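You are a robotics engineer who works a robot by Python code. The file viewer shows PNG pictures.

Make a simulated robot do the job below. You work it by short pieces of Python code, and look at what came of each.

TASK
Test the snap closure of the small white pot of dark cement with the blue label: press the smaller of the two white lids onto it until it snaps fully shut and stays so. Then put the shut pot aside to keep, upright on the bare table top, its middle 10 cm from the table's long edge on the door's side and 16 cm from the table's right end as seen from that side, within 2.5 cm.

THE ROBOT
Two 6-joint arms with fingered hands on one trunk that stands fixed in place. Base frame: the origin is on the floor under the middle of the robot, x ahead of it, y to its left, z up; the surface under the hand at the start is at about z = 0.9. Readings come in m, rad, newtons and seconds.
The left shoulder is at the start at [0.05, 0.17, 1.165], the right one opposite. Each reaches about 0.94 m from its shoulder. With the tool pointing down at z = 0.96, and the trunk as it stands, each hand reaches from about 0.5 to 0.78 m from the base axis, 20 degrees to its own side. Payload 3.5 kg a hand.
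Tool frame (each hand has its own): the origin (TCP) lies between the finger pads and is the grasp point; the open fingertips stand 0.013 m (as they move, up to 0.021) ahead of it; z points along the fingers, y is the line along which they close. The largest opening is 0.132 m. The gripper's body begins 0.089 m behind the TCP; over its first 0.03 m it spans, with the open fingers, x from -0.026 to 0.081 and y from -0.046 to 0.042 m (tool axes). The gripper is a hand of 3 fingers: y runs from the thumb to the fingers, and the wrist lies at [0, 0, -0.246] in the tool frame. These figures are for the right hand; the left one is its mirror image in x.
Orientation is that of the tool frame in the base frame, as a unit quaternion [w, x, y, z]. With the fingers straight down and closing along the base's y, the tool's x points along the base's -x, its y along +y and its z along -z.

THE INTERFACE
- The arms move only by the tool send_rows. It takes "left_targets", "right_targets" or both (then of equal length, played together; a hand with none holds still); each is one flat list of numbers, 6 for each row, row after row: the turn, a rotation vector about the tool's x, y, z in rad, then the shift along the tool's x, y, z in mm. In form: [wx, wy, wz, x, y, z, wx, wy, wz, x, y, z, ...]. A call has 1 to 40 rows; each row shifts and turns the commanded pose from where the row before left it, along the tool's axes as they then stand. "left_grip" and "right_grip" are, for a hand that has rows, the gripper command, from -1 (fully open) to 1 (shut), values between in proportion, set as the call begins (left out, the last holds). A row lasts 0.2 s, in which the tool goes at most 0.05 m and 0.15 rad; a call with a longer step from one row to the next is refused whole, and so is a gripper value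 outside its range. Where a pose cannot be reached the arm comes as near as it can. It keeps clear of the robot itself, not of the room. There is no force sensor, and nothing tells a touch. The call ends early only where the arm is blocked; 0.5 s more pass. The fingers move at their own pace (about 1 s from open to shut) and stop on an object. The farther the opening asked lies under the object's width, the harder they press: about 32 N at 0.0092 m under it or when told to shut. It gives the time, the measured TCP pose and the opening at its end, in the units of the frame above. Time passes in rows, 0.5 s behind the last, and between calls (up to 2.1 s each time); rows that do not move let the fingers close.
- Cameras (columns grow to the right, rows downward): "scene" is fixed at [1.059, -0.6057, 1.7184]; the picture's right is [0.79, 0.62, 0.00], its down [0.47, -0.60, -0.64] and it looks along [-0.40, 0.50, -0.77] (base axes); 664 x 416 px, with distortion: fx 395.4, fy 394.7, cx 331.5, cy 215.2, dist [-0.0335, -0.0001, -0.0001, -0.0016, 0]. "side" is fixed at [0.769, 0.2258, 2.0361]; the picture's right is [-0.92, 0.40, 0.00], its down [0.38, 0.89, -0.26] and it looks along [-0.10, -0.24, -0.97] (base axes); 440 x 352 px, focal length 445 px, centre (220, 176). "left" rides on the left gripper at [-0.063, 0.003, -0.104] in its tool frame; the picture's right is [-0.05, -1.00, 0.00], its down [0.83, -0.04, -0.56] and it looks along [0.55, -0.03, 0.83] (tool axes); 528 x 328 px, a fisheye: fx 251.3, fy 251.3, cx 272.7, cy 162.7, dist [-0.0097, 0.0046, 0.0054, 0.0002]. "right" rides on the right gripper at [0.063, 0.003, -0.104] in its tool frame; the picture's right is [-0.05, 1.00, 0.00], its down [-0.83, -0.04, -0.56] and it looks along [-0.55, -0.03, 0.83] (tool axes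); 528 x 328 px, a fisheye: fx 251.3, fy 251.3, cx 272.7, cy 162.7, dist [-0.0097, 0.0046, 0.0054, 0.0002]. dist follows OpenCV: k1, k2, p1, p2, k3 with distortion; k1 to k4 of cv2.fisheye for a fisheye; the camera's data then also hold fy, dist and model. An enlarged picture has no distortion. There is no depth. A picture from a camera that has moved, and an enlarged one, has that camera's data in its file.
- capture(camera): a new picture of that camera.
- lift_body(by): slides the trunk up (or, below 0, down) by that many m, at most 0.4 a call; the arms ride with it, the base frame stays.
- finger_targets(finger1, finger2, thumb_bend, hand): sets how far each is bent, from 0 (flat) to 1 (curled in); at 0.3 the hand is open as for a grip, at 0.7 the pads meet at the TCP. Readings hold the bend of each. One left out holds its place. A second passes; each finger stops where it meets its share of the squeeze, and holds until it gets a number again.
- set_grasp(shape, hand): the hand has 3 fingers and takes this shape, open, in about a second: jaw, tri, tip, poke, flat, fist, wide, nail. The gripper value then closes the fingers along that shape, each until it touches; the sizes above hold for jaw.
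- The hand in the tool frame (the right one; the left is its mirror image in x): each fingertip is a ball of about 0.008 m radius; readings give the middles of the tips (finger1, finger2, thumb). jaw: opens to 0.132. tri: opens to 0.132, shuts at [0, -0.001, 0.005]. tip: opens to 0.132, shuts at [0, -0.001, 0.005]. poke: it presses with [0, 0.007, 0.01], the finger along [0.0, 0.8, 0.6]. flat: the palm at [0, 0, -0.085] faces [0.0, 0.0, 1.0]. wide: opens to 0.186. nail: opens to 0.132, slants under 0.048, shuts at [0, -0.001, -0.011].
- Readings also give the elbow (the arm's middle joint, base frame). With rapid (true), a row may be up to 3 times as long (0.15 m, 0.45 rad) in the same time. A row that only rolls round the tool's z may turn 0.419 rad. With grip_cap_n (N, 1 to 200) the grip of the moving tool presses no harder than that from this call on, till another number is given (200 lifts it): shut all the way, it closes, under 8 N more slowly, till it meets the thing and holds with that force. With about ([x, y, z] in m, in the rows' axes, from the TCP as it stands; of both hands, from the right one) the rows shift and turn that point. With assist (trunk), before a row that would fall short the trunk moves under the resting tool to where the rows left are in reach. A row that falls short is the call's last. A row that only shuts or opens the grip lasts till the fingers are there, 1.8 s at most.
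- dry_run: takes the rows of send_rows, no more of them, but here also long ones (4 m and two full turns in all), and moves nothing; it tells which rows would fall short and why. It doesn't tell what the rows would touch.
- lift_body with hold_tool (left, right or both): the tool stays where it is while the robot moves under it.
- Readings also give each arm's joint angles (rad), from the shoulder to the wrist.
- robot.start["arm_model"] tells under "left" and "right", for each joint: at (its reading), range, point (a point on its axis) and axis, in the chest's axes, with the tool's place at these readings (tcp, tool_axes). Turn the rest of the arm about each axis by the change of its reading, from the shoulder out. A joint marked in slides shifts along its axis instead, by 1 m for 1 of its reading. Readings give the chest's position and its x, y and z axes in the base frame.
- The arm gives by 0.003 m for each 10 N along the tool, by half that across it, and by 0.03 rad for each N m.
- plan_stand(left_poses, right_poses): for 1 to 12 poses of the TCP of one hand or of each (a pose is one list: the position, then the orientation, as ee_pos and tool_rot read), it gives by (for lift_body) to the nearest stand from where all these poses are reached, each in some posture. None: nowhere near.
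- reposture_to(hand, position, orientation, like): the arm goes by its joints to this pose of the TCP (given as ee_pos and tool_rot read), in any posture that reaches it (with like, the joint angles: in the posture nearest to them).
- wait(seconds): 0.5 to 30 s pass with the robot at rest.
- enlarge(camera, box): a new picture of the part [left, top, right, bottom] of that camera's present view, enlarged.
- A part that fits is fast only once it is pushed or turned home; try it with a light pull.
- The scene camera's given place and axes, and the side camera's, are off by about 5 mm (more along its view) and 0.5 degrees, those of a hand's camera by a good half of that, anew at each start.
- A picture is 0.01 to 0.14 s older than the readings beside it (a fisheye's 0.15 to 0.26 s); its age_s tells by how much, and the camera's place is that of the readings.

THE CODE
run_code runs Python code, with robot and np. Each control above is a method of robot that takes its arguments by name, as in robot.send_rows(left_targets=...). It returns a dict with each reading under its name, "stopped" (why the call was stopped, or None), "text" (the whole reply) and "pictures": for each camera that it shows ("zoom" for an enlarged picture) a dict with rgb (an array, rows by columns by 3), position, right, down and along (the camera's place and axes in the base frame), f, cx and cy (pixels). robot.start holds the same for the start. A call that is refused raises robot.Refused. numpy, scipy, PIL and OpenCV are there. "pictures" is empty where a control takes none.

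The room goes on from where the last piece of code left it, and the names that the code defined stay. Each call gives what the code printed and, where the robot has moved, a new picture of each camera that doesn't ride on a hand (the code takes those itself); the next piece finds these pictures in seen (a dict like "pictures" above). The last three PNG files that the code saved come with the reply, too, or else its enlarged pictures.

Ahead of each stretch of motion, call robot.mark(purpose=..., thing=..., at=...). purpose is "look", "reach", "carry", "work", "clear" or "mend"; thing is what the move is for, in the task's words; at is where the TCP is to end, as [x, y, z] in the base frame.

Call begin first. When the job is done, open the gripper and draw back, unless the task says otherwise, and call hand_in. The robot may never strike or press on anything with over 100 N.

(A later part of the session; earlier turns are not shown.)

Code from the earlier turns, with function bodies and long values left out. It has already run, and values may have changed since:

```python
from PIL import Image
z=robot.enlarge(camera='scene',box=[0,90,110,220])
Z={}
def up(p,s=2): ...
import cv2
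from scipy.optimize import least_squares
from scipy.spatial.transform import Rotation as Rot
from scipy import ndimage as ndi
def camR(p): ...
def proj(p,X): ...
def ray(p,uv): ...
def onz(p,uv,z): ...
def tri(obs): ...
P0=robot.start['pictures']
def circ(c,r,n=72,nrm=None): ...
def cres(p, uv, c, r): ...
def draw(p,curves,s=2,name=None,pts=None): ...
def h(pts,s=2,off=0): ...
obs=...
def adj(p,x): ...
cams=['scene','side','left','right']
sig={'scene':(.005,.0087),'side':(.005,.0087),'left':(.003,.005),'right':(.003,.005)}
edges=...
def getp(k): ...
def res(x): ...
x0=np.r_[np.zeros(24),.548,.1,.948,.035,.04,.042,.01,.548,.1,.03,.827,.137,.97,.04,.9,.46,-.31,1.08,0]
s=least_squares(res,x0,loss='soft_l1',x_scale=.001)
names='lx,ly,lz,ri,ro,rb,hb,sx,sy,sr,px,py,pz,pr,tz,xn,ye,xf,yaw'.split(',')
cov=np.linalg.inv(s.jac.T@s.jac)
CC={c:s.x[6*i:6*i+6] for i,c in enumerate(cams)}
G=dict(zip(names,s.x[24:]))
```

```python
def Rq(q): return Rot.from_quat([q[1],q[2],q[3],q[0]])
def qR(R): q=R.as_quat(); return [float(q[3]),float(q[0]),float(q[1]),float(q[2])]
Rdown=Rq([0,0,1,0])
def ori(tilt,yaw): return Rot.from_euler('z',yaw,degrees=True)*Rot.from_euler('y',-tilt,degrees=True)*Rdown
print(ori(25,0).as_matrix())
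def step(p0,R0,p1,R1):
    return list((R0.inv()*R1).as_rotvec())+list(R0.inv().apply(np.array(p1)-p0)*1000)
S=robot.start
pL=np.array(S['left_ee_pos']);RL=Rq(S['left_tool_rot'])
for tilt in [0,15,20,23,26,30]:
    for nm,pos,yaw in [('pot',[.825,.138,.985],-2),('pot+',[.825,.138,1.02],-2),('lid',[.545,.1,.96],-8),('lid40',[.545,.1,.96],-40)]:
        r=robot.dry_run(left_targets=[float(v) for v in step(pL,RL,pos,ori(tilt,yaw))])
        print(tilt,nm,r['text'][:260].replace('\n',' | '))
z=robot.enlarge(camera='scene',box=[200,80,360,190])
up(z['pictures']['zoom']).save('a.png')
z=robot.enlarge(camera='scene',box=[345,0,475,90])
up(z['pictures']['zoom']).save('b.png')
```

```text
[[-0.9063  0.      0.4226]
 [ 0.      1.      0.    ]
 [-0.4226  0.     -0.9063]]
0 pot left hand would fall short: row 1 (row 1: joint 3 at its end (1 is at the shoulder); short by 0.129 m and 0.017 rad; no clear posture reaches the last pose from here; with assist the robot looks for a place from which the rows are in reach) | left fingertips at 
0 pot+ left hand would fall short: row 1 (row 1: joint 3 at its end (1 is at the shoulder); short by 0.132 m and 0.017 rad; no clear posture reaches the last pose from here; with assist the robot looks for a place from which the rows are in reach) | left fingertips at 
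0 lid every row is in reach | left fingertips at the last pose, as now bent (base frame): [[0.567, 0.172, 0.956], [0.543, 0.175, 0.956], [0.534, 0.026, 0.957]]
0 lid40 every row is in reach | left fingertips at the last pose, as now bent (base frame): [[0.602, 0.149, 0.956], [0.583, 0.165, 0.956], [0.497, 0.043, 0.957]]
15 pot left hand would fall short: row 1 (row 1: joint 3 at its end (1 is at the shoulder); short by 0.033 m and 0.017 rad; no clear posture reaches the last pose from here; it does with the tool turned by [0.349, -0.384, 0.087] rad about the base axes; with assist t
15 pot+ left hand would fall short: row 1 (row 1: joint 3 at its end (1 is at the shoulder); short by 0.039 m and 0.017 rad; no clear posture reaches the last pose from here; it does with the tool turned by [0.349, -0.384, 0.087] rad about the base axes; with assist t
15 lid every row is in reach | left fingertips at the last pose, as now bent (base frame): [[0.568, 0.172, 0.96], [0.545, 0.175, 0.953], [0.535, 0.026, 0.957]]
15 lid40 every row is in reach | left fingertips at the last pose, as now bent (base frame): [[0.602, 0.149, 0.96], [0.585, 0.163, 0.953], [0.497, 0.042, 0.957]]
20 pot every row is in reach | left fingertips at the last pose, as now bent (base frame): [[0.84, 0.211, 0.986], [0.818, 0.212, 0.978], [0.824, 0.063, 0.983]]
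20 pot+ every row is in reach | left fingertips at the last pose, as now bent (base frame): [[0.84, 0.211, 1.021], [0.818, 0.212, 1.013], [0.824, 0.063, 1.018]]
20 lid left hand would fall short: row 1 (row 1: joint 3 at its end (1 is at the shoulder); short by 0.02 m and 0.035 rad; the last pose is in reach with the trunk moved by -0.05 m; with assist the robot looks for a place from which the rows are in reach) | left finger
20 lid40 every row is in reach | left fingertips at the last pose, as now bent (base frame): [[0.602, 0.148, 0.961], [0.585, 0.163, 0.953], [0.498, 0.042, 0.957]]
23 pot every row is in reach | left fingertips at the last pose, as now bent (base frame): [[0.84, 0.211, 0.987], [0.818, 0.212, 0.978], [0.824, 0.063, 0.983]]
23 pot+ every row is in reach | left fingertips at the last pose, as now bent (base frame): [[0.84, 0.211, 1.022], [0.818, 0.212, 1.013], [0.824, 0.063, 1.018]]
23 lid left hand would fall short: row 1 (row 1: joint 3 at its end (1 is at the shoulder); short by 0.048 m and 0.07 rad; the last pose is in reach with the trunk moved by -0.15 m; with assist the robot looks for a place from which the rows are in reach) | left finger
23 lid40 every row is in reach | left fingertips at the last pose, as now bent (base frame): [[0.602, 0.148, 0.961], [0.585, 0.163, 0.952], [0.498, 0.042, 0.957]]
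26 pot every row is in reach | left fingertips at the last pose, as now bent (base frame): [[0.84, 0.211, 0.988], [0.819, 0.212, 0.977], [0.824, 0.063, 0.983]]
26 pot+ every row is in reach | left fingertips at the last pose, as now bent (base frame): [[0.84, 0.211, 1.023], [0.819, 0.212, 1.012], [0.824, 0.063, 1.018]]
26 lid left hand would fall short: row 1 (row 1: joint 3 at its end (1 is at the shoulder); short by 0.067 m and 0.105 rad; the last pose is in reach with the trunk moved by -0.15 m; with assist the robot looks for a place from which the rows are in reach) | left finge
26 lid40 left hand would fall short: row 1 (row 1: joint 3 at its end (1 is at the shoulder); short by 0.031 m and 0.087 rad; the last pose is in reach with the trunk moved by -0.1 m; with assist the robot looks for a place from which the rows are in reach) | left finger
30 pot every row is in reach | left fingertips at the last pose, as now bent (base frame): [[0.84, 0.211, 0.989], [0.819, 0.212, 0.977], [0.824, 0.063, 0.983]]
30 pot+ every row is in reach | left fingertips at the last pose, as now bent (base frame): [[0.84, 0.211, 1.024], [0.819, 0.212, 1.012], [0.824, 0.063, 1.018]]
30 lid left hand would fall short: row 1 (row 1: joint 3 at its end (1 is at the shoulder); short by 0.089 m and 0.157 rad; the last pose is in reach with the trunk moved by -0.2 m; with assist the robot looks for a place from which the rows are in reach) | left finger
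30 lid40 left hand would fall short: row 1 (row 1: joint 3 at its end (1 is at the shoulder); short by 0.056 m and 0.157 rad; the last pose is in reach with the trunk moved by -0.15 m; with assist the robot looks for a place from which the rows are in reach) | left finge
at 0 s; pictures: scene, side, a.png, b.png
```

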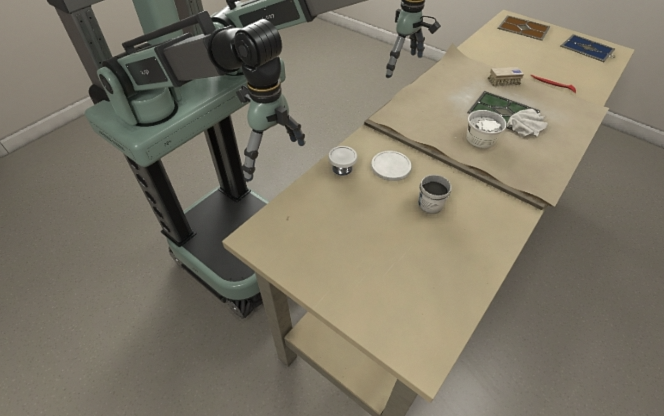

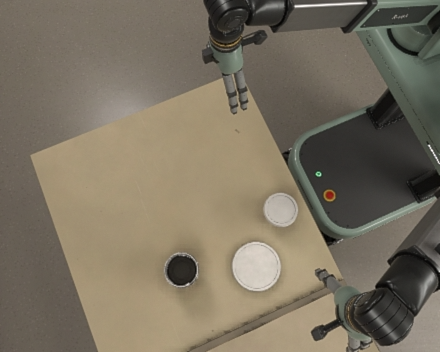

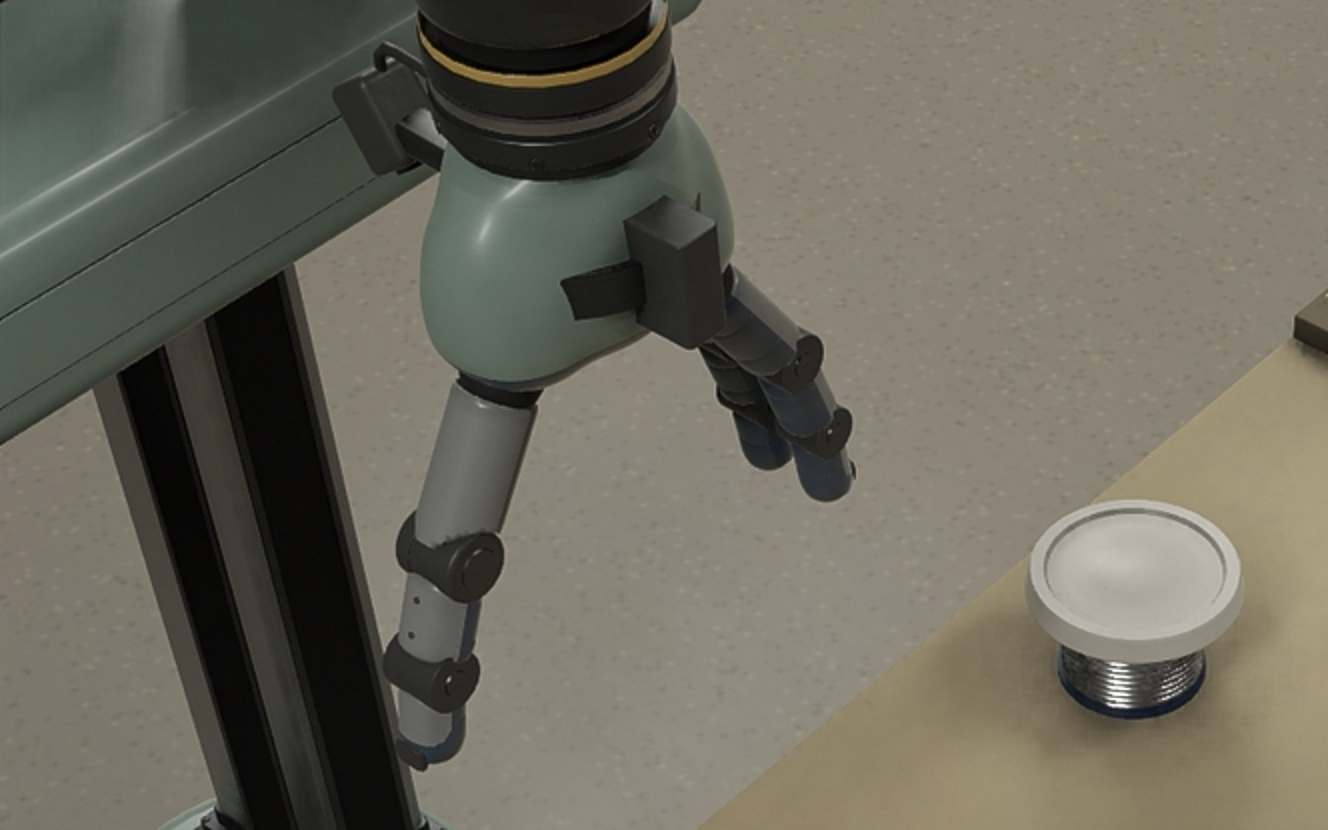

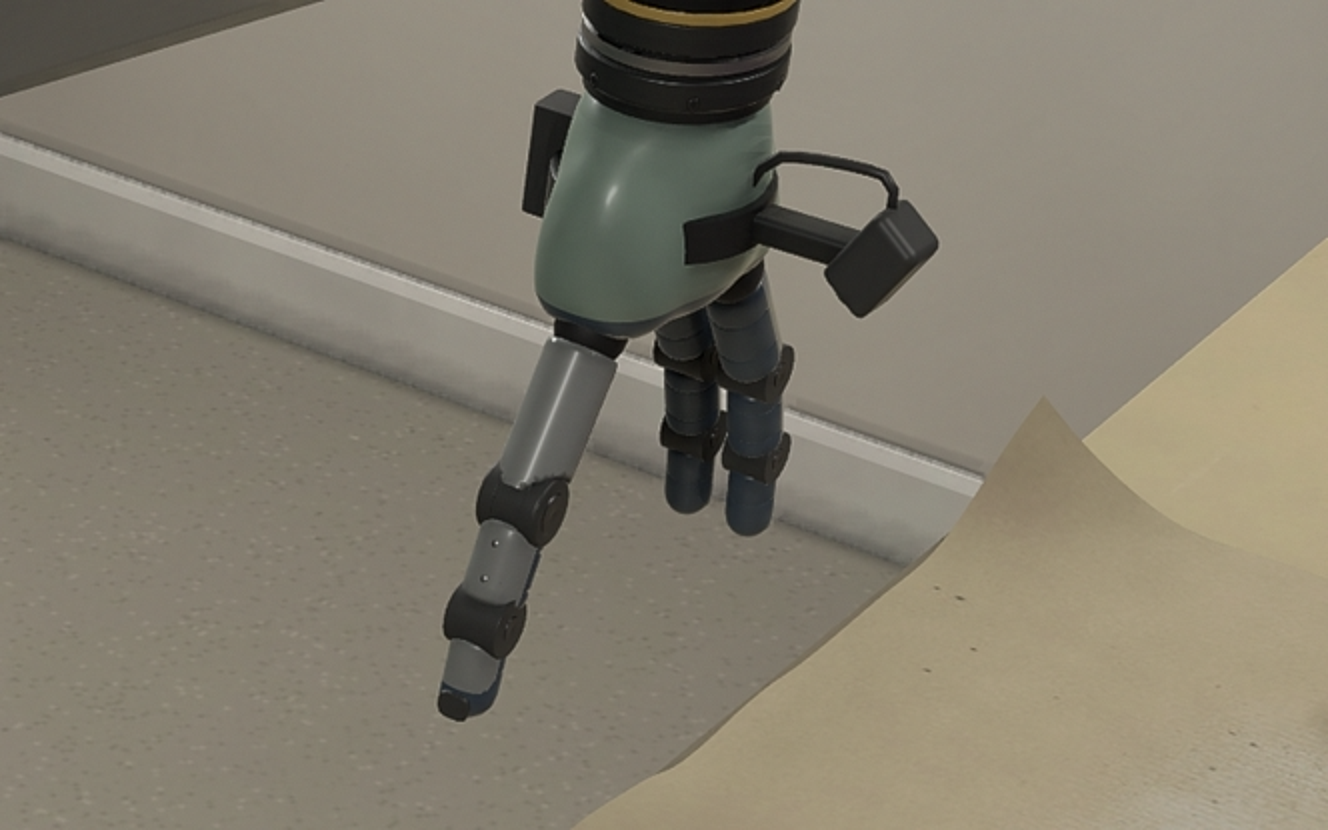

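```python
from scipy.spatial.transform import Slerp
from scipy.interpolate import CubicSpline
cmd={'left':[pL.copy(),RL],'right':[np.array(S['right_ee_pos']),Rq(S['right_tool_rot'])]}
last=S
def path(hand,wps,n=None,v=0.035,w=0.11):
    p0,R0=cmd[hand]
    Ps=np.array([p0]+[np.array(a,float) for a,b in wps]); Rs=[R0]+[b for a,b in wps]
    d=[max(np.linalg.norm(Ps[i+1]-Ps[i])/v,(Rs[i].inv()*Rs[i+1]).magnitude()/w,1e-3) for i in range(len(wps))]
    t=np.r_[0,np.cumsum(d)]
    if n is None: n=max(2,int(np.ceil(t[-1]*1.15))+1)
    u=np.arange(1,n+1)/n; u=0.45*u+0.55*(3*u**2-2*u**3); u=np.clip(u*t[-1],0,t[-1])
    from scipy.interpolate import PchipInterpolator
    P=PchipInterpolator(t,Ps)(u) if len(wps)>1 else Ps[0]+np.outer(u/t[-1],Ps[1]-Ps[0])
    R=Slerp(t,Rot.concatenate(Rs))(u)
    return [(P[i],R[i]) for i in range(n)]
def rows(hand,poses):
    p,R=cmd[hand]; out=[]
    for p1,R1 in poses: out+=step(p,R,p1,R1); p,R=p1,R1
    return [float(x) for x in out]
def show(r,hand='left'):
    p=np.array(r[hand+'_ee_pos']);R=Rq(r[hand+'_tool_rot'])
    print('t',r['clock'],'stopped',r['stopped'],'| pos',p,'err mm',(p-cmd[hand][0])*1000,'rot err',(R*cmd[hand][1].inv()).as_rotvec(),'w',r[hand+'_grip_width'],'\n tips',r[hand+'_fingertips'],'q',r[hand+'_joint angles'],'chest',r['chest position'])
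def go(left=None,right=None,dry=False,**kw):
    global last
    a={}
    if left: a['left_targets']=rows('left',left)
    if right: a['right_targets']=rows('right',right)
    if dry: print(robot.dry_run(**a)['text'][:600]); return
    r=robot.send_rows(**a,**kw); last=r
    if left: cmd['left']=[np.array(left[-1][0]),left[-1][1]]
    if right: cmd['right']=[np.array(right[-1][0]),right[-1][1]]
    for hnd,x in (('left',left),('right',right)):
        if x: show(r,hnd)
    return r
TILT=22.5
Rg=ori(TILT,-40)
Lg=np.array([G['lx'],G['ly'],G['lz']-0.0105])
pg=Lg-Rg.apply([0,0,0.0124])
pre=pg+[0,0,0.065]
print(pg)
pp=path('left',[(pre,Rg)])
print(len(pp)); go(left=pp+[(pg,Rg)],dry=True)
rr=robot.dry_run(left_targets=rows('left',pp+[(pg,Rg)]))
if 'every row is in reach' in rr['text']:
    robot.mark(purpose='reach',thing='the smaller white lid',at=[float(v) for v in pg])
    go(left=pp,left_grip=-0.68)
    H1=robot.capture(camera='left')['pictures']['left']; up(H1).save('a.png')
```

```text
[0.5458 0.1035 0.956 ]
10
every row is in reach
left fingertips at the last pose, as now bent (base frame): [[0.603, 0.152, 0.957], [0.586, 0.166, 0.948], [0.499, 0.045, 0.953]]
t 2.6 stopped None | pos [0.5465 0.1038 1.0223] err mm [0.7266 0.3265 1.3271] rot err [ 0.0047 -0.0055 -0.0039] w 0.1095 
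 tips [[-0.0122, 0.0632, 0.0044], [0.0129, 0.0624, 0.0049], [0.0001, -0.0643, 0.0038]] q [-0.016, 1.768, 0.0, 0.012, 0.243, -1.457, 0.895] chest [-0.0, 0.0004, 1.1639]
at 3 s; pictures: scene, side, a.png
```

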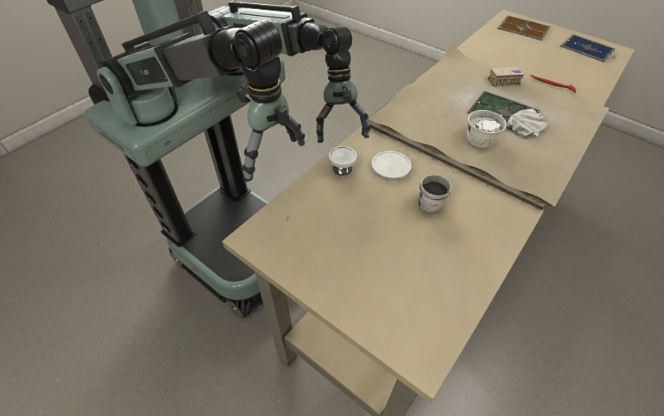

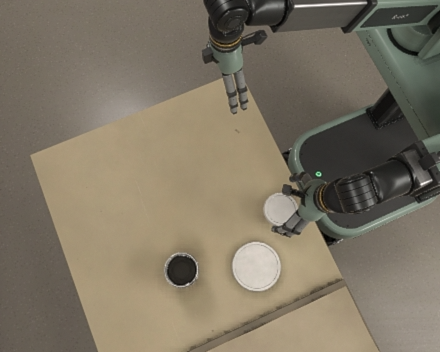

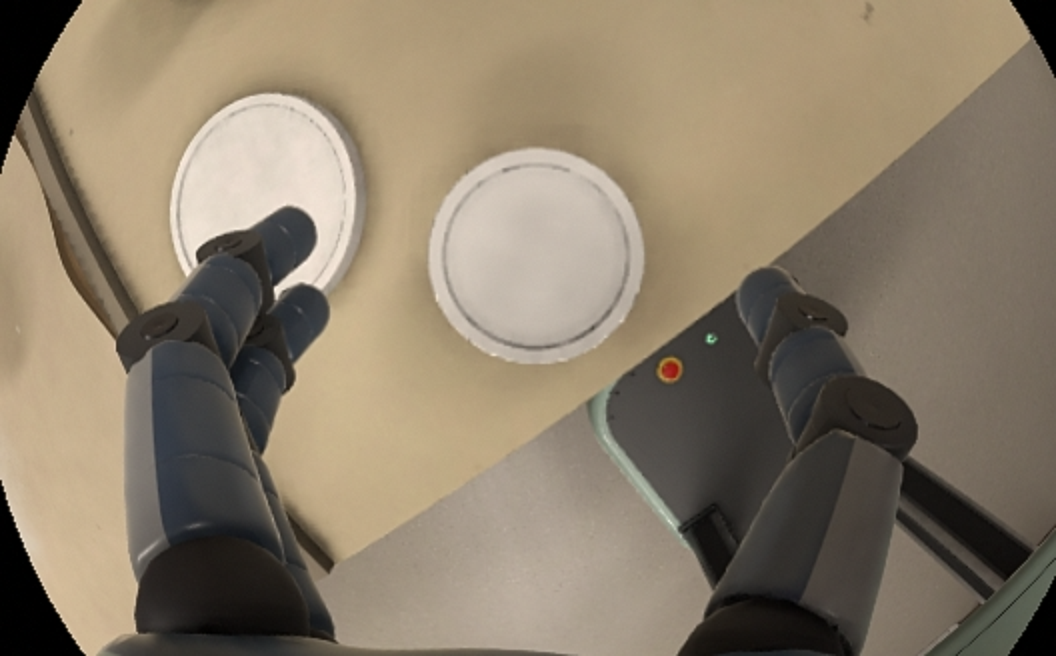

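```python
Z['lid1_left']=robot.enlarge(camera='left',box=[200,60,340,200])['pictures']['zoom']
p=Z['lid1_left'];print({k:v for k,v in p.items() if k!='rgb'},p['rgb'].shape)
def toolframe(p,r,hand='left'):
    R=Rq(r[hand+'_tool_rot']);P=np.array(r[hand+'_ee_pos'])
    return R.inv().apply(p['position']-P),R.inv().apply(camR(p))
print(toolframe(p,last)); print(toolframe(P0['left'],S))
def edgefit(p,C,w=4,pol=0,chan=None):
    g=p['rgb'].astype(float).mean(2) if chan is None else chan(p['rgb'].astype(float))
    g=ndi.gaussian_filter(g,0.7)
    uv=proj(p,C); t=np.roll(uv,-1,0)-np.roll(uv,1,0); t/=np.linalg.norm(t,axis=1,keepdims=True); n=np.c_[t[:,1],-t[:,0]]
    n*=np.sign(np.sum(n*(uv-uv.mean(0)),1))[:,None]
    ss=np.arange(-w,w+.01,.25); out=[];st=[]
    for u,nn in zip(uv,n):
        q=u+np.outer(ss,nn); prof=ndi.map_coordinates(g,[q[:,1],q[:,0]],order=3,mode='nearest'); d=np.gradient(prof,.25)
        d=np.abs(d) if pol==0 else d*pol
        i=np.argmax(d); out.append(q[i]); st.append(d[i] if 0<i<len(ss)-1 else 0)
    return np.array(out),np.array(st)
c=[G['lx'],G['ly'],G['lz']]
draw(p,[circ(c,G['ri']),circ(c,G['ro']),circ([c[0],c[1],c[2]-G['hb']],G['rb'])],name='a.png')
zz=robot.enlarge(camera='scene',box=[300,100,400,185])['pictures']['zoom']; Z['h1_scene']=zz
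Rl=Rq(last['left_tool_rot']);tips=np.array(last['left_ee_pos'])+Rl.apply(last['left_fingertips'])
def ball(p,c,r=.008):
    d=c-p['position'];d/=np.linalg.norm(d);a=np.cross(d,[0,0.1,1]);a/=np.linalg.norm(a);b=np.cross(d,a);t=np.linspace(0,6.283,30)
    return c+r*(np.outer(np.cos(t),a)+np.outer(np.sin(t),b))
q=adj(zz,CC['scene']);draw(q,[ball(q,t) for t in tips],name='b.png')
draw(H1,[ball(H1,t) for t in tips],name='c.png');
```

```text
{'position': array([0.5611, 0.0926, 1.1418]), 'right': array([-0.6068, -0.7948,  0.0148]), 'down': array([-0.778 ,  0.5976,  0.1942]), 'along': array([-0.1632,  0.1063, -0.9809]), 'f': 866.5, 'cx': 274.5, 'cy': 391.1, 'age_s': 0.234} (528, 528, 3)
(array([-0.0628,  0.0017, -0.1033]), array([[-0.0546, -0.9986, -0.0011],
       [ 0.8303, -0.0447, -0.5557],
       [ 0.5548, -0.0313,  0.8315]]))
(array([-0.0625,  0.0019, -0.1058]), array([[-0.0516, -0.9987,  0.0024],
       [ 0.8316, -0.0443, -0.5536],
       [ 0.5529, -0.0266,  0.8328]]))
at 3 s; pictures: a.png, b.png, c.png
```

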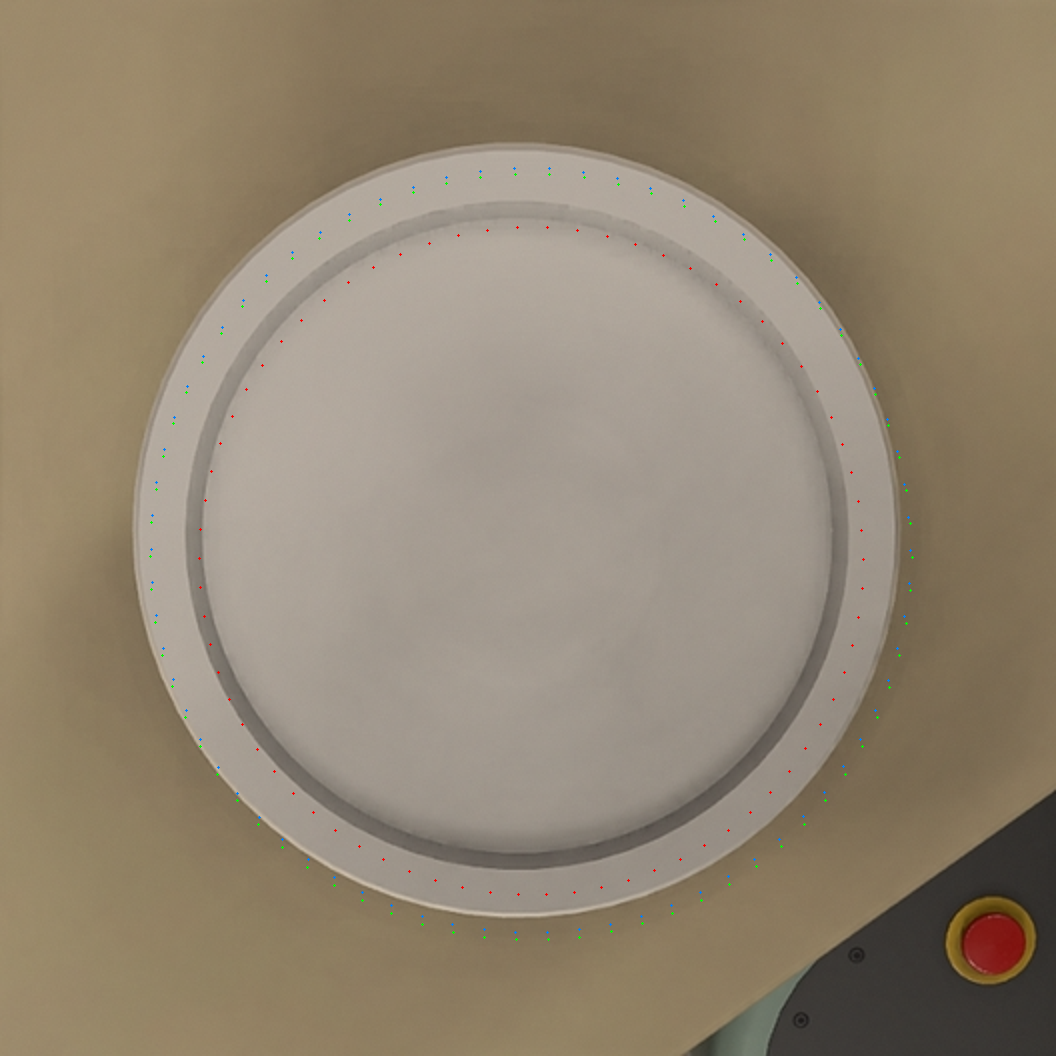

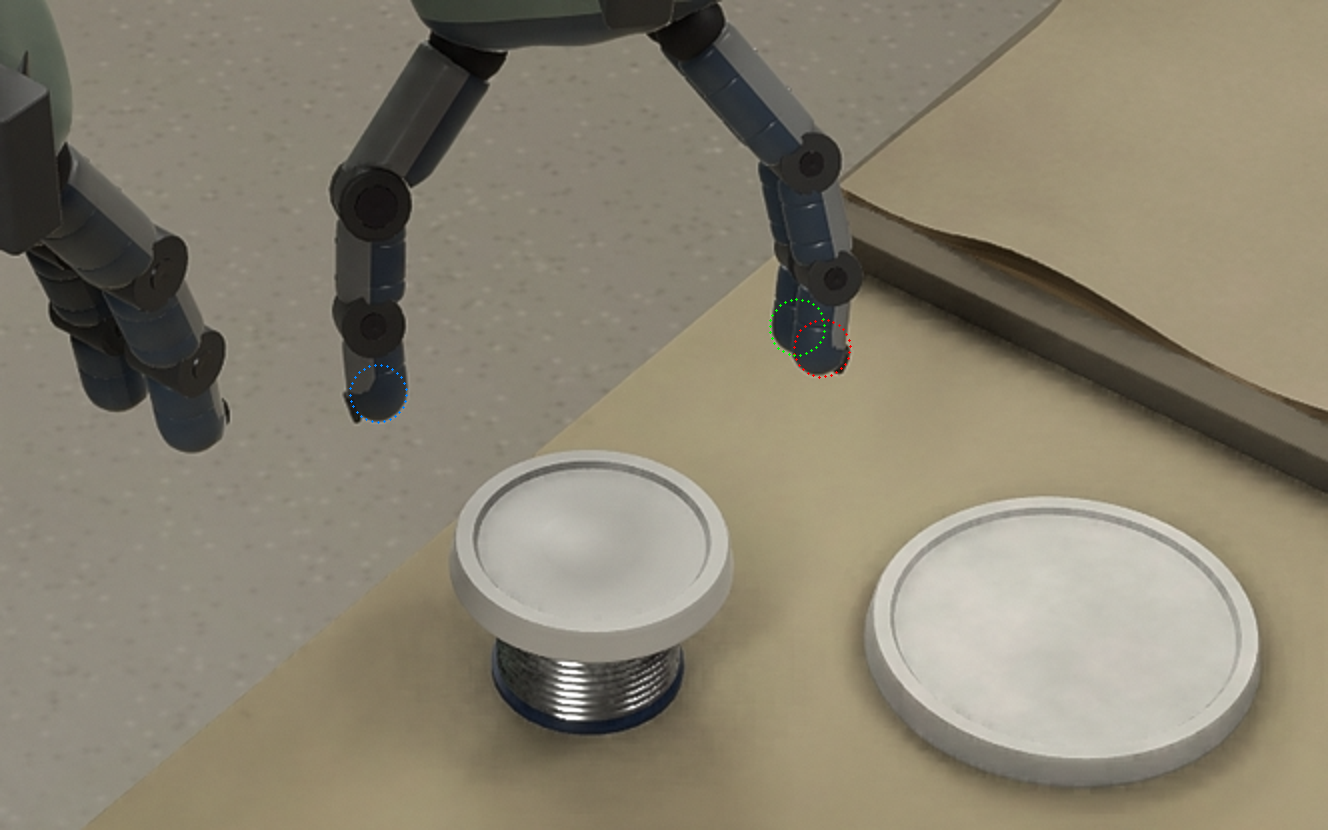

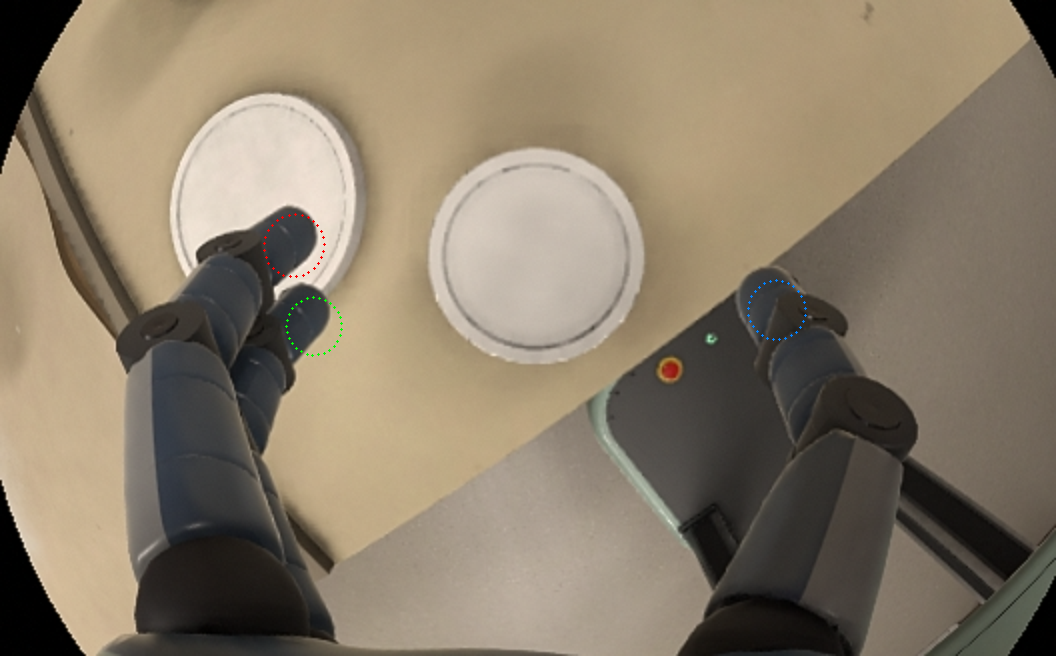

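```python
Lg=np.array([G['lx']+0.0002,G['ly']+0.0002,G['lz']-0.0105])
pg=Lg-Rg.apply([0,0,0.0045])
robot.mark(purpose='reach',thing='the smaller white lid',at=[float(v) for v in pg])
go(left=path('left',[(pg,Rg)],n=4))
go(left=[(pg,Rg)],left_grip=1,grip_cap_n=15)
def snap(box,name,cam='scene',s=2):
    zz=robot.enlarge(camera=cam,box=box)['pictures']['zoom']; up(zz,s).save(name); return zz
zz=snap([295,125,395,188],'a.png')
H2=robot.capture(camera='left')['pictures']['left']; up(H2).save('b.png')
```

```text
t 4.1 stopped None | pos [0.5491 0.1004 0.9483] err mm [ 0.8107 -1.3302 -0.3742] rot err [ 0.0032 -0.0028 -0.0026] w 0.1095 
 tips [[-0.0122, 0.0632, 0.0044], [0.0129, 0.0624, 0.0049], [0.0001, -0.0643, 0.0038]] q [-0.019, 1.6, 0.0, 0.007, 0.251, -1.295, 0.857] chest [-0.0, 0.0004, 1.1639]
t 6.5 stopped None | pos [0.5491 0.1001 0.9483] err mm [ 0.8107 -1.6302 -0.3742] rot err [ 0.0036 -0.003  -0.0044] w 0.0727 
 tips [[-0.0125, 0.0399, 0.0056], [0.0117, 0.0387, 0.0051], [-0.0005, -0.056, 0.0043]] q [-0.019, 1.599, 0.0, 0.007, 0.251, -1.293, 0.857] chest [-0.0, 0.0003, 1.1639]
at 7 s; pictures: scene, side, a.png, b.png
```

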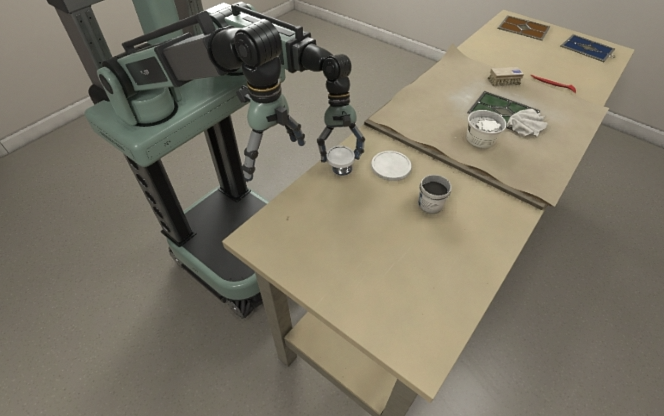

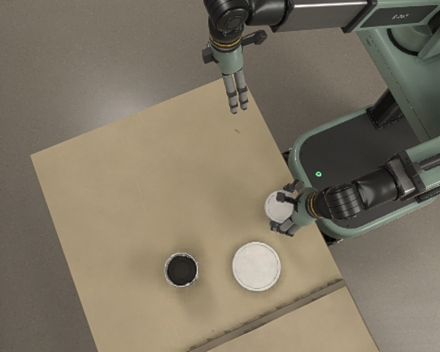

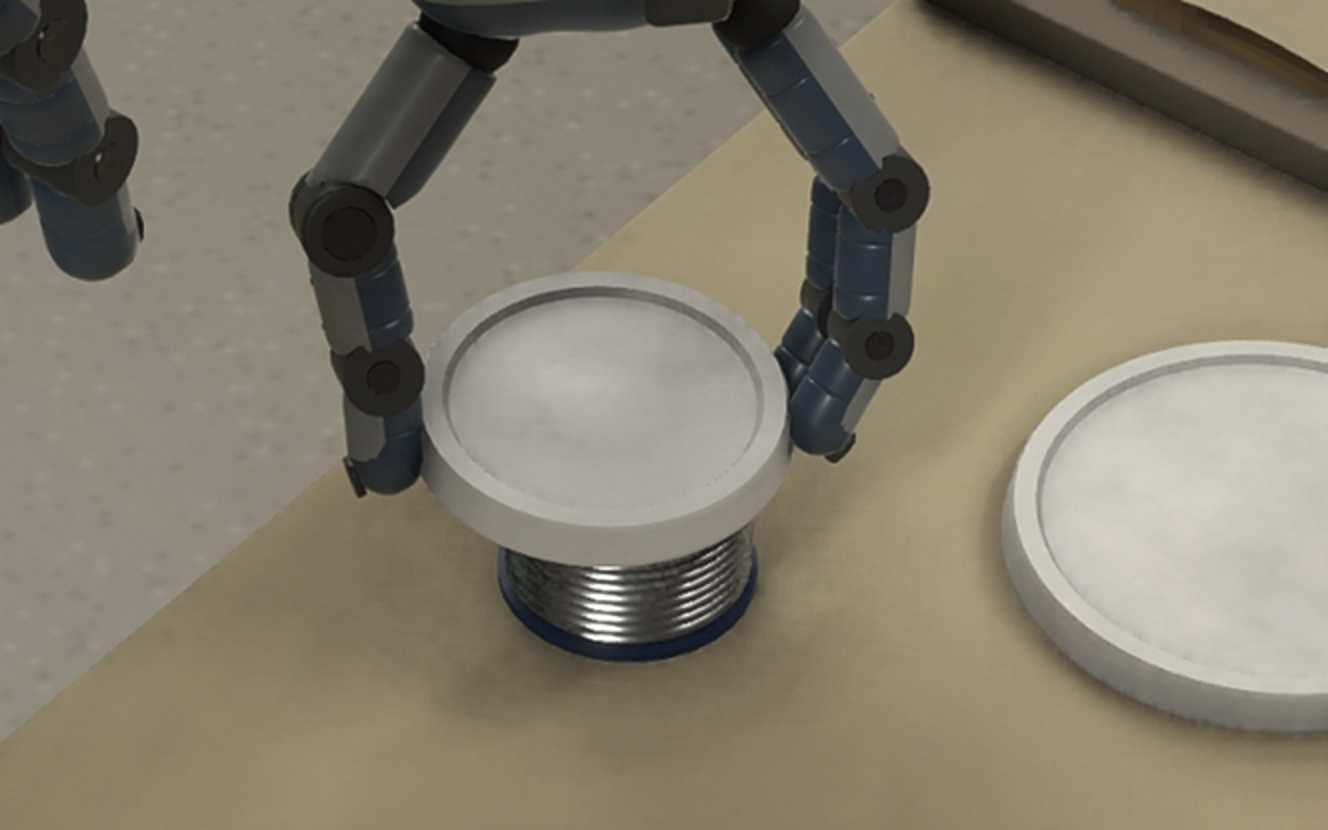

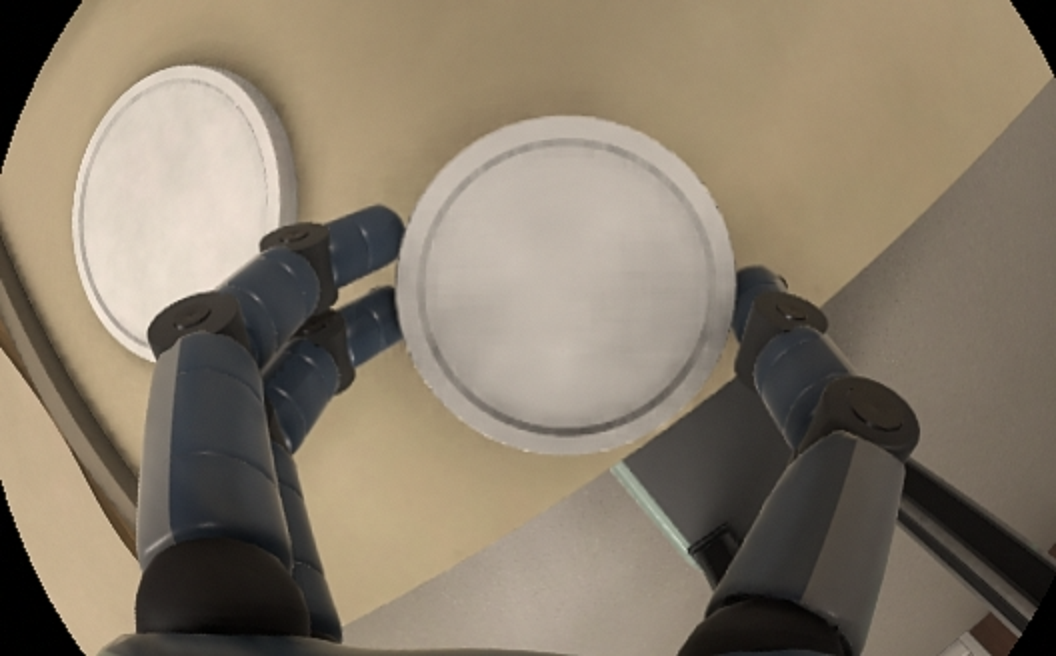

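```python
Z['lid2_scene']=zz
Z['lid2_left']=robot.enlarge(camera='left',box=[185,45,385,245])['pictures']['zoom']
R2=ori(TILT,-3)
potc=np.array([G['px'],G['py'],G['pz']])
pp=path('left',[(pg+[0,0,0.035],Rg),(pg+[0.03,0.005,0.06],ori(TILT,-36)),([0.735,0.143,1.02],R2)],v=0.028,w=0.09)
rr=robot.dry_run(left_targets=rows('left',pp+[([0.826,0.143,1.0],R2)]));print(len(pp),rr['text'][:300])
if 'every row is in reach' in rr['text']:
    robot.mark(purpose='carry',thing='the smaller white lid, onto the pot of cement',at=[0.828,0.145,0.975])
    go(left=pp)
    r3=last
    H3=robot.capture(camera='left')['pictures']['left']; up(H3).save('b.png')
    Z['h3_scene']=snap([355,125,475,225],'a.png')
```

```text
12 every row is in reach
left fingertips at the last pose, as now bent (base frame): [[0.841, 0.182, 1.002], [0.819, 0.183, 0.993], [0.825, 0.087, 0.998]]
t 10.2 stopped None | pos [0.7369 0.1441 1.0218] err mm [1.9 1.1 1.8] rot err [ 0.0006 -0.0041 -0.0026] w 0.0685 
 tips [[-0.0121, 0.0418, 0.0054], [0.0118, 0.0302, 0.0042], [-0.0003, -0.0529, 0.0039]] q [-0.037, 1.714, 0.0, 0.178, 0.003, -1.319, 1.555] chest [0.0002, 0.0003, 1.1639]
at 10 s; pictures: scene, side, b.png, a.png
```

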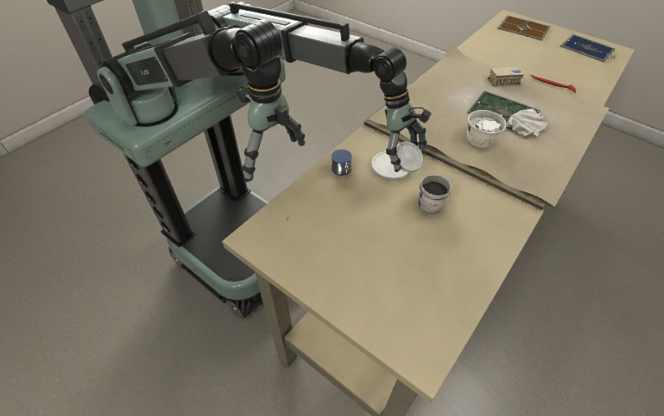

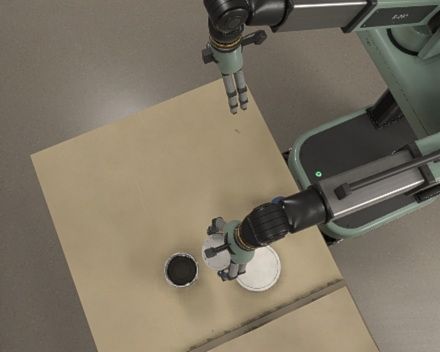

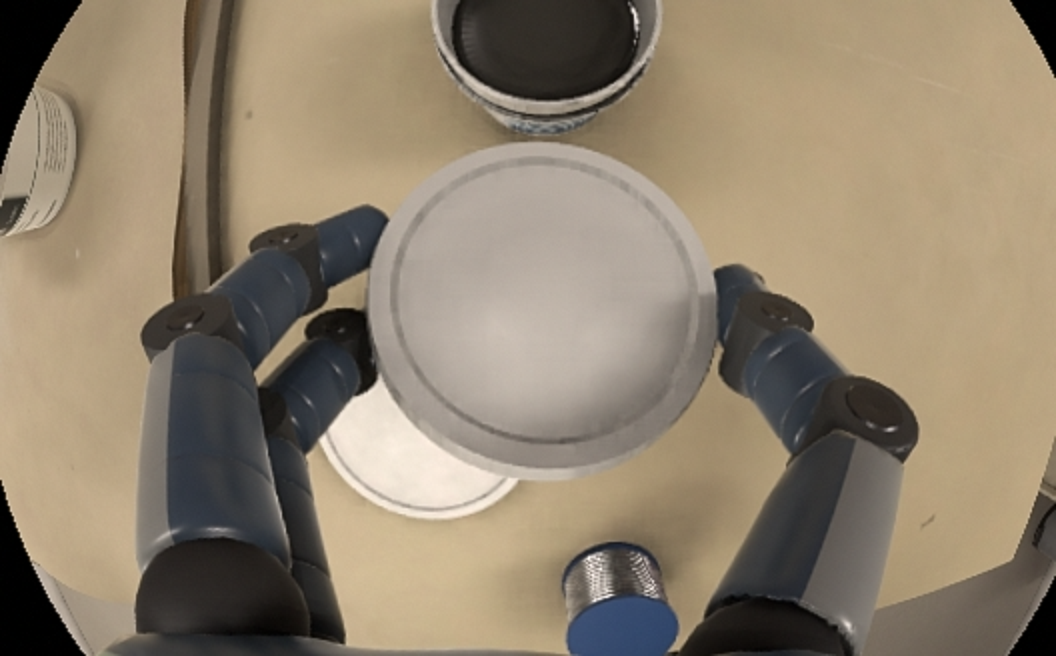

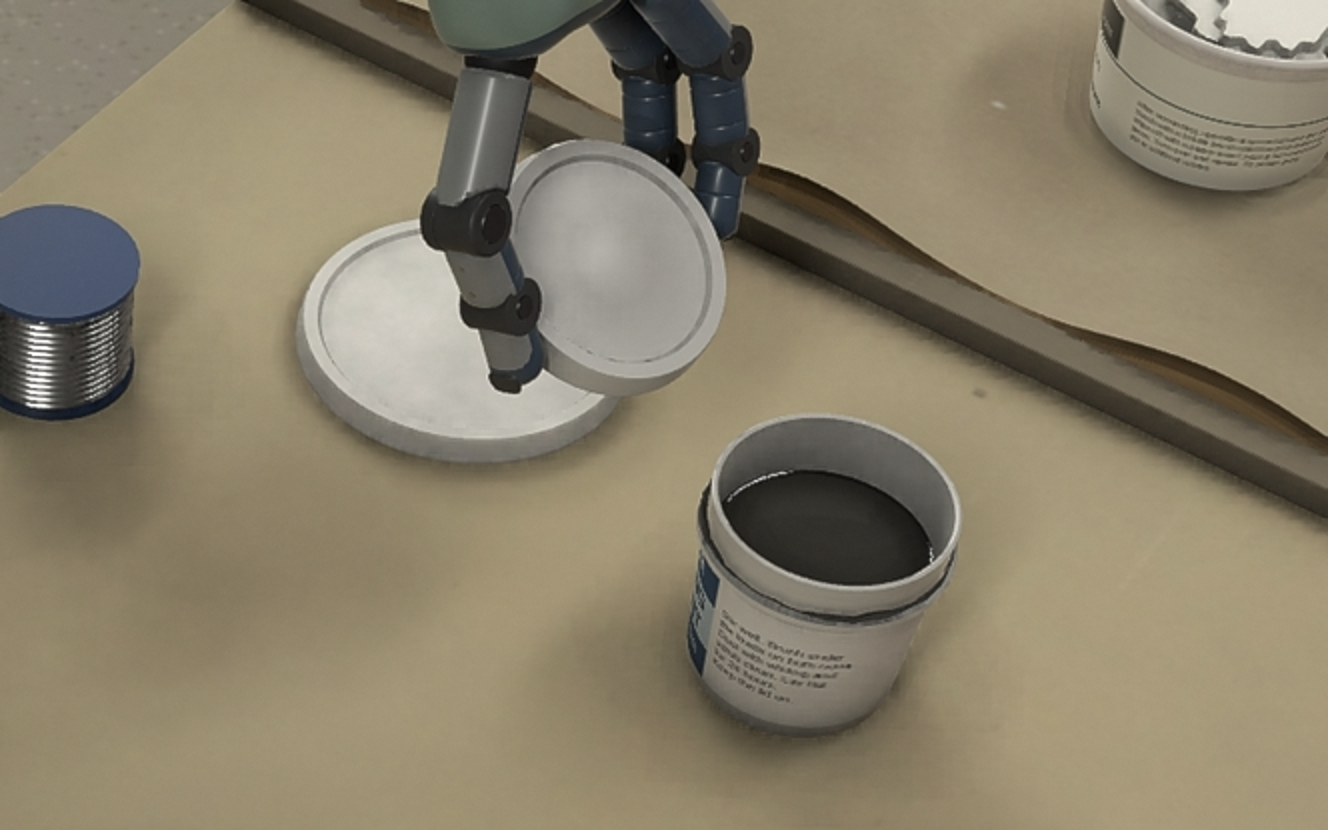

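```python
Z['lid3_left']=robot.enlarge(camera='left',box=[170,55,380,255])['pictures']['zoom']
Z['lid3_scene']=robot.enlarge(camera='scene',box=[360,125,460,188])['pictures']['zoom']
Z['pot3_left']=robot.enlarge(camera='left',box=[205,0,345,75])['pictures']['zoom']
Z['lid3_side']=robot.enlarge(camera='side',box=[160,210,270,298])['pictures']['zoom']
up(Z['lid3_left']).save('a.png');up(Z['lid3_scene']).save('b.png');up(Z['lid3_side']).save('c.png')
print(last['left_bend'])
```

```text
[0.5, 0.57, 0.45]
at 10 s; pictures: a.png, b.png, c.png
```

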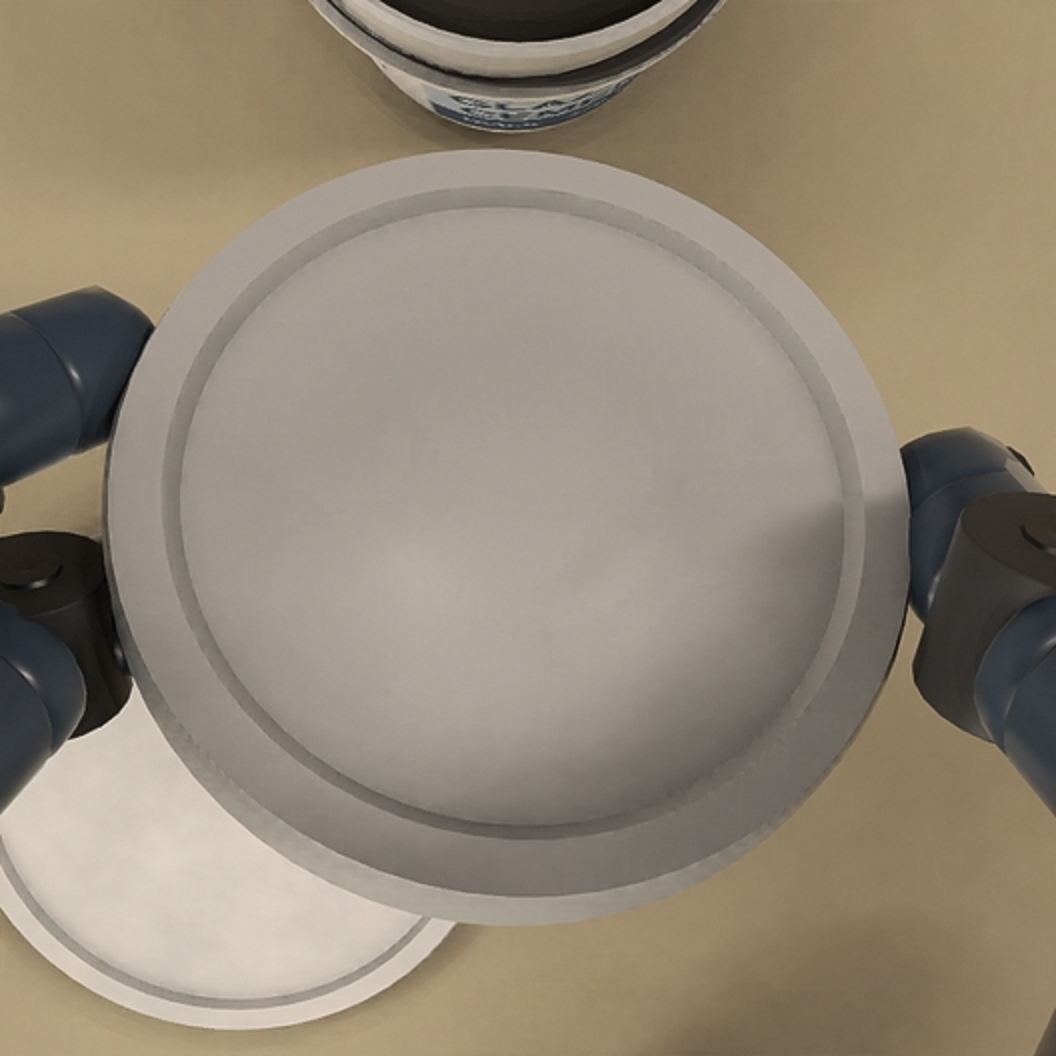

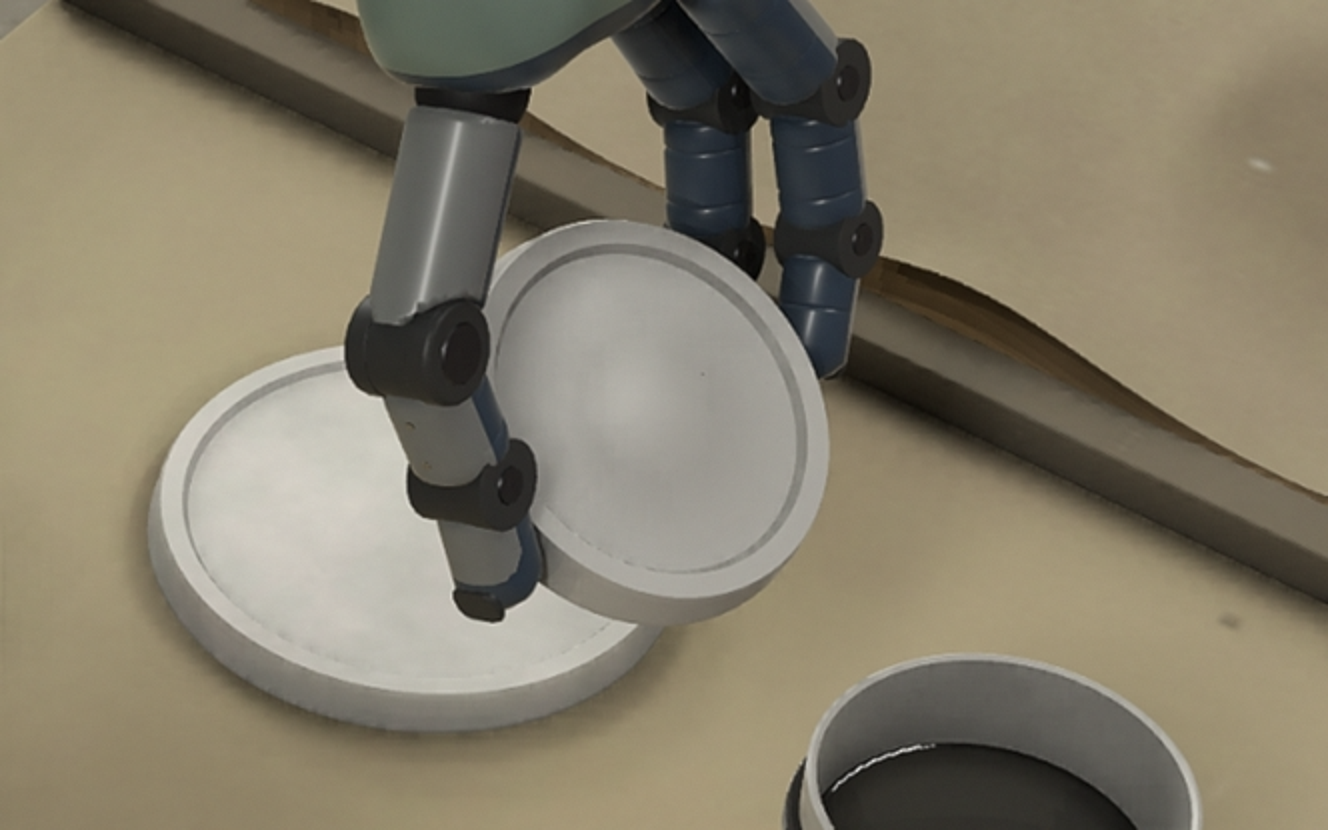

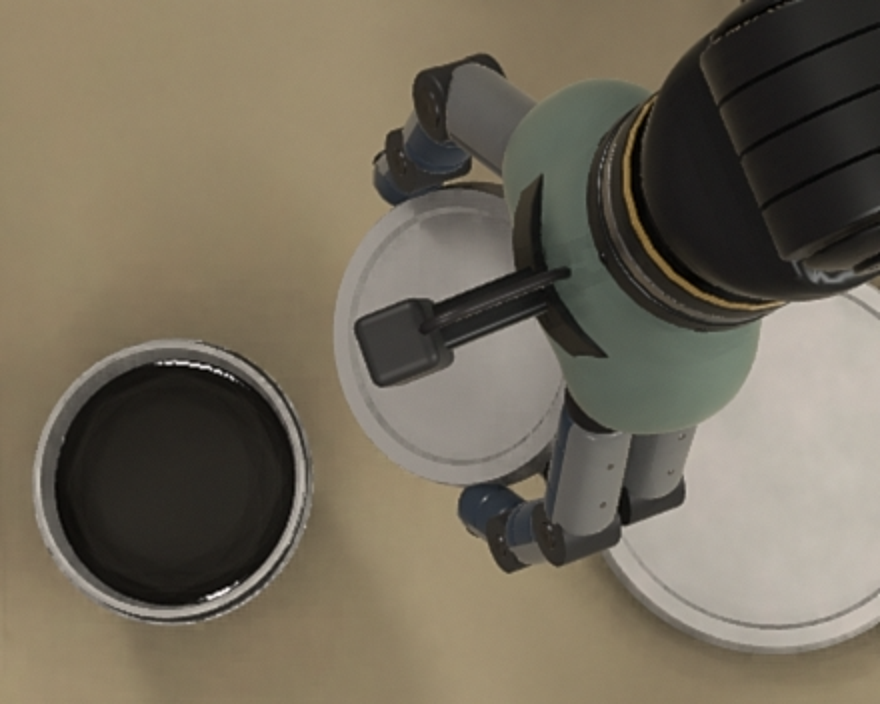

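```python
def hadj(p,d=(0.0019,0.0029,0)):
    q=dict(p); q['position']=p['position']+camR(p).T@np.array(d); return q
def cres3(p,uv,c,R,r):
    n0=R.apply([0,0,1]); d=ray(p,uv); X=p['position']+d*(((c-p['position'])@n0)/(d@n0))[:,None]
    v=X-c; L=np.linalg.norm(v,axis=1); u=v/L[:,None]; Q=c+u*r; T=np.cross(n0,u)
    n=np.cross(T,d); n/=np.linalg.norm(n,axis=1,keepdims=True); return np.sum((X-Q)*n,1)
def lidcircs(x):
    R=Rot.from_rotvec([x[3],x[4],0]); c=np.array(x[:3])
    return {'in':(c,R,G['ri']),'out':(c,R,G['ro']),'bot':(c-R.apply([0,0,G['hb']]),R,G['rb'])}
def lidcurves(x): return [c+R.apply(circ([0,0,0],r)) for c,R,r in lidcircs(x).values()]
def fitlid(O,x0):
    def f(x):
        C=lidcircs(x); return np.concatenate([cres3(p,uv,*C[k])/.0004 for p,k,uv in O])
    s=least_squares(f,x0,loss='soft_l1',x_scale=.001); print(s.x,'tilt deg',np.degrees(s.x[3:]),np.round(f(s.x),1)); return s.x
pl=hadj(Z['lid3_left']);ps=adj(Z['lid3_scene'],CC['scene'])
O=[(pl,'in',h([(162,500),(505,185),(864,520),(520,839)])),(pl,'out',h([(108,500),(505,149),(909,520),(520,896)])),(pl,'bot',h([(520,925)])),
   (ps,'in',h([(620,243),(807,440),(675,573)])),(ps,'out',h([(620,220),(829,440),(680,597)])),(ps,'bot',h([(680,624)]))]
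x3=fitlid(O,[.735,.14,1.03,0,.5])
draw(pl,lidcurves(x3),name='a.png');draw(ps,lidcurves(x3),name='b.png')
Rl=Rq(r3['left_tool_rot']);Pl=np.array(r3['left_ee_pos']);tips=Pl+Rl.apply(r3['left_fingertips'])
RL3=Rot.from_rotvec([x3[3],x3[4],0])
tl=RL3.inv().apply(tips-x3[:3]);print('tips in lid frame',tl,np.hypot(tl[:,0],tl[:,1]))
print('lid in tool',Rl.inv().apply(x3[:3]-Pl),Rl.inv().apply(RL3.apply([0,0,1])))
q=hadj(Z['pot3_left']);draw(q,[circ(potc,G['pr'])],name='c.png');
```

```text
[0.74   0.1397 1.0297 0.0379 0.5592] tilt deg [ 2.1742 32.0391] [ 0.6 -2.2  0.4 -0.4  0.7 -1.9  1.9  0.5  0.8 -1.4  1.8 -0.6 -1.   1.4
 -0.2  1.3]
tips in lid frame [[ 0.0154  0.0452 -0.0019]
 [-0.      0.0344 -0.0207]
 [ 0.002  -0.0489 -0.0102]] [0.0478 0.0344 0.049 ]
lid in tool [-0.0061 -0.0042 -0.006 ] [-0.8175 -0.0061 -0.5758]
at 10 s; pictures: a.png, b.png, c.png
```

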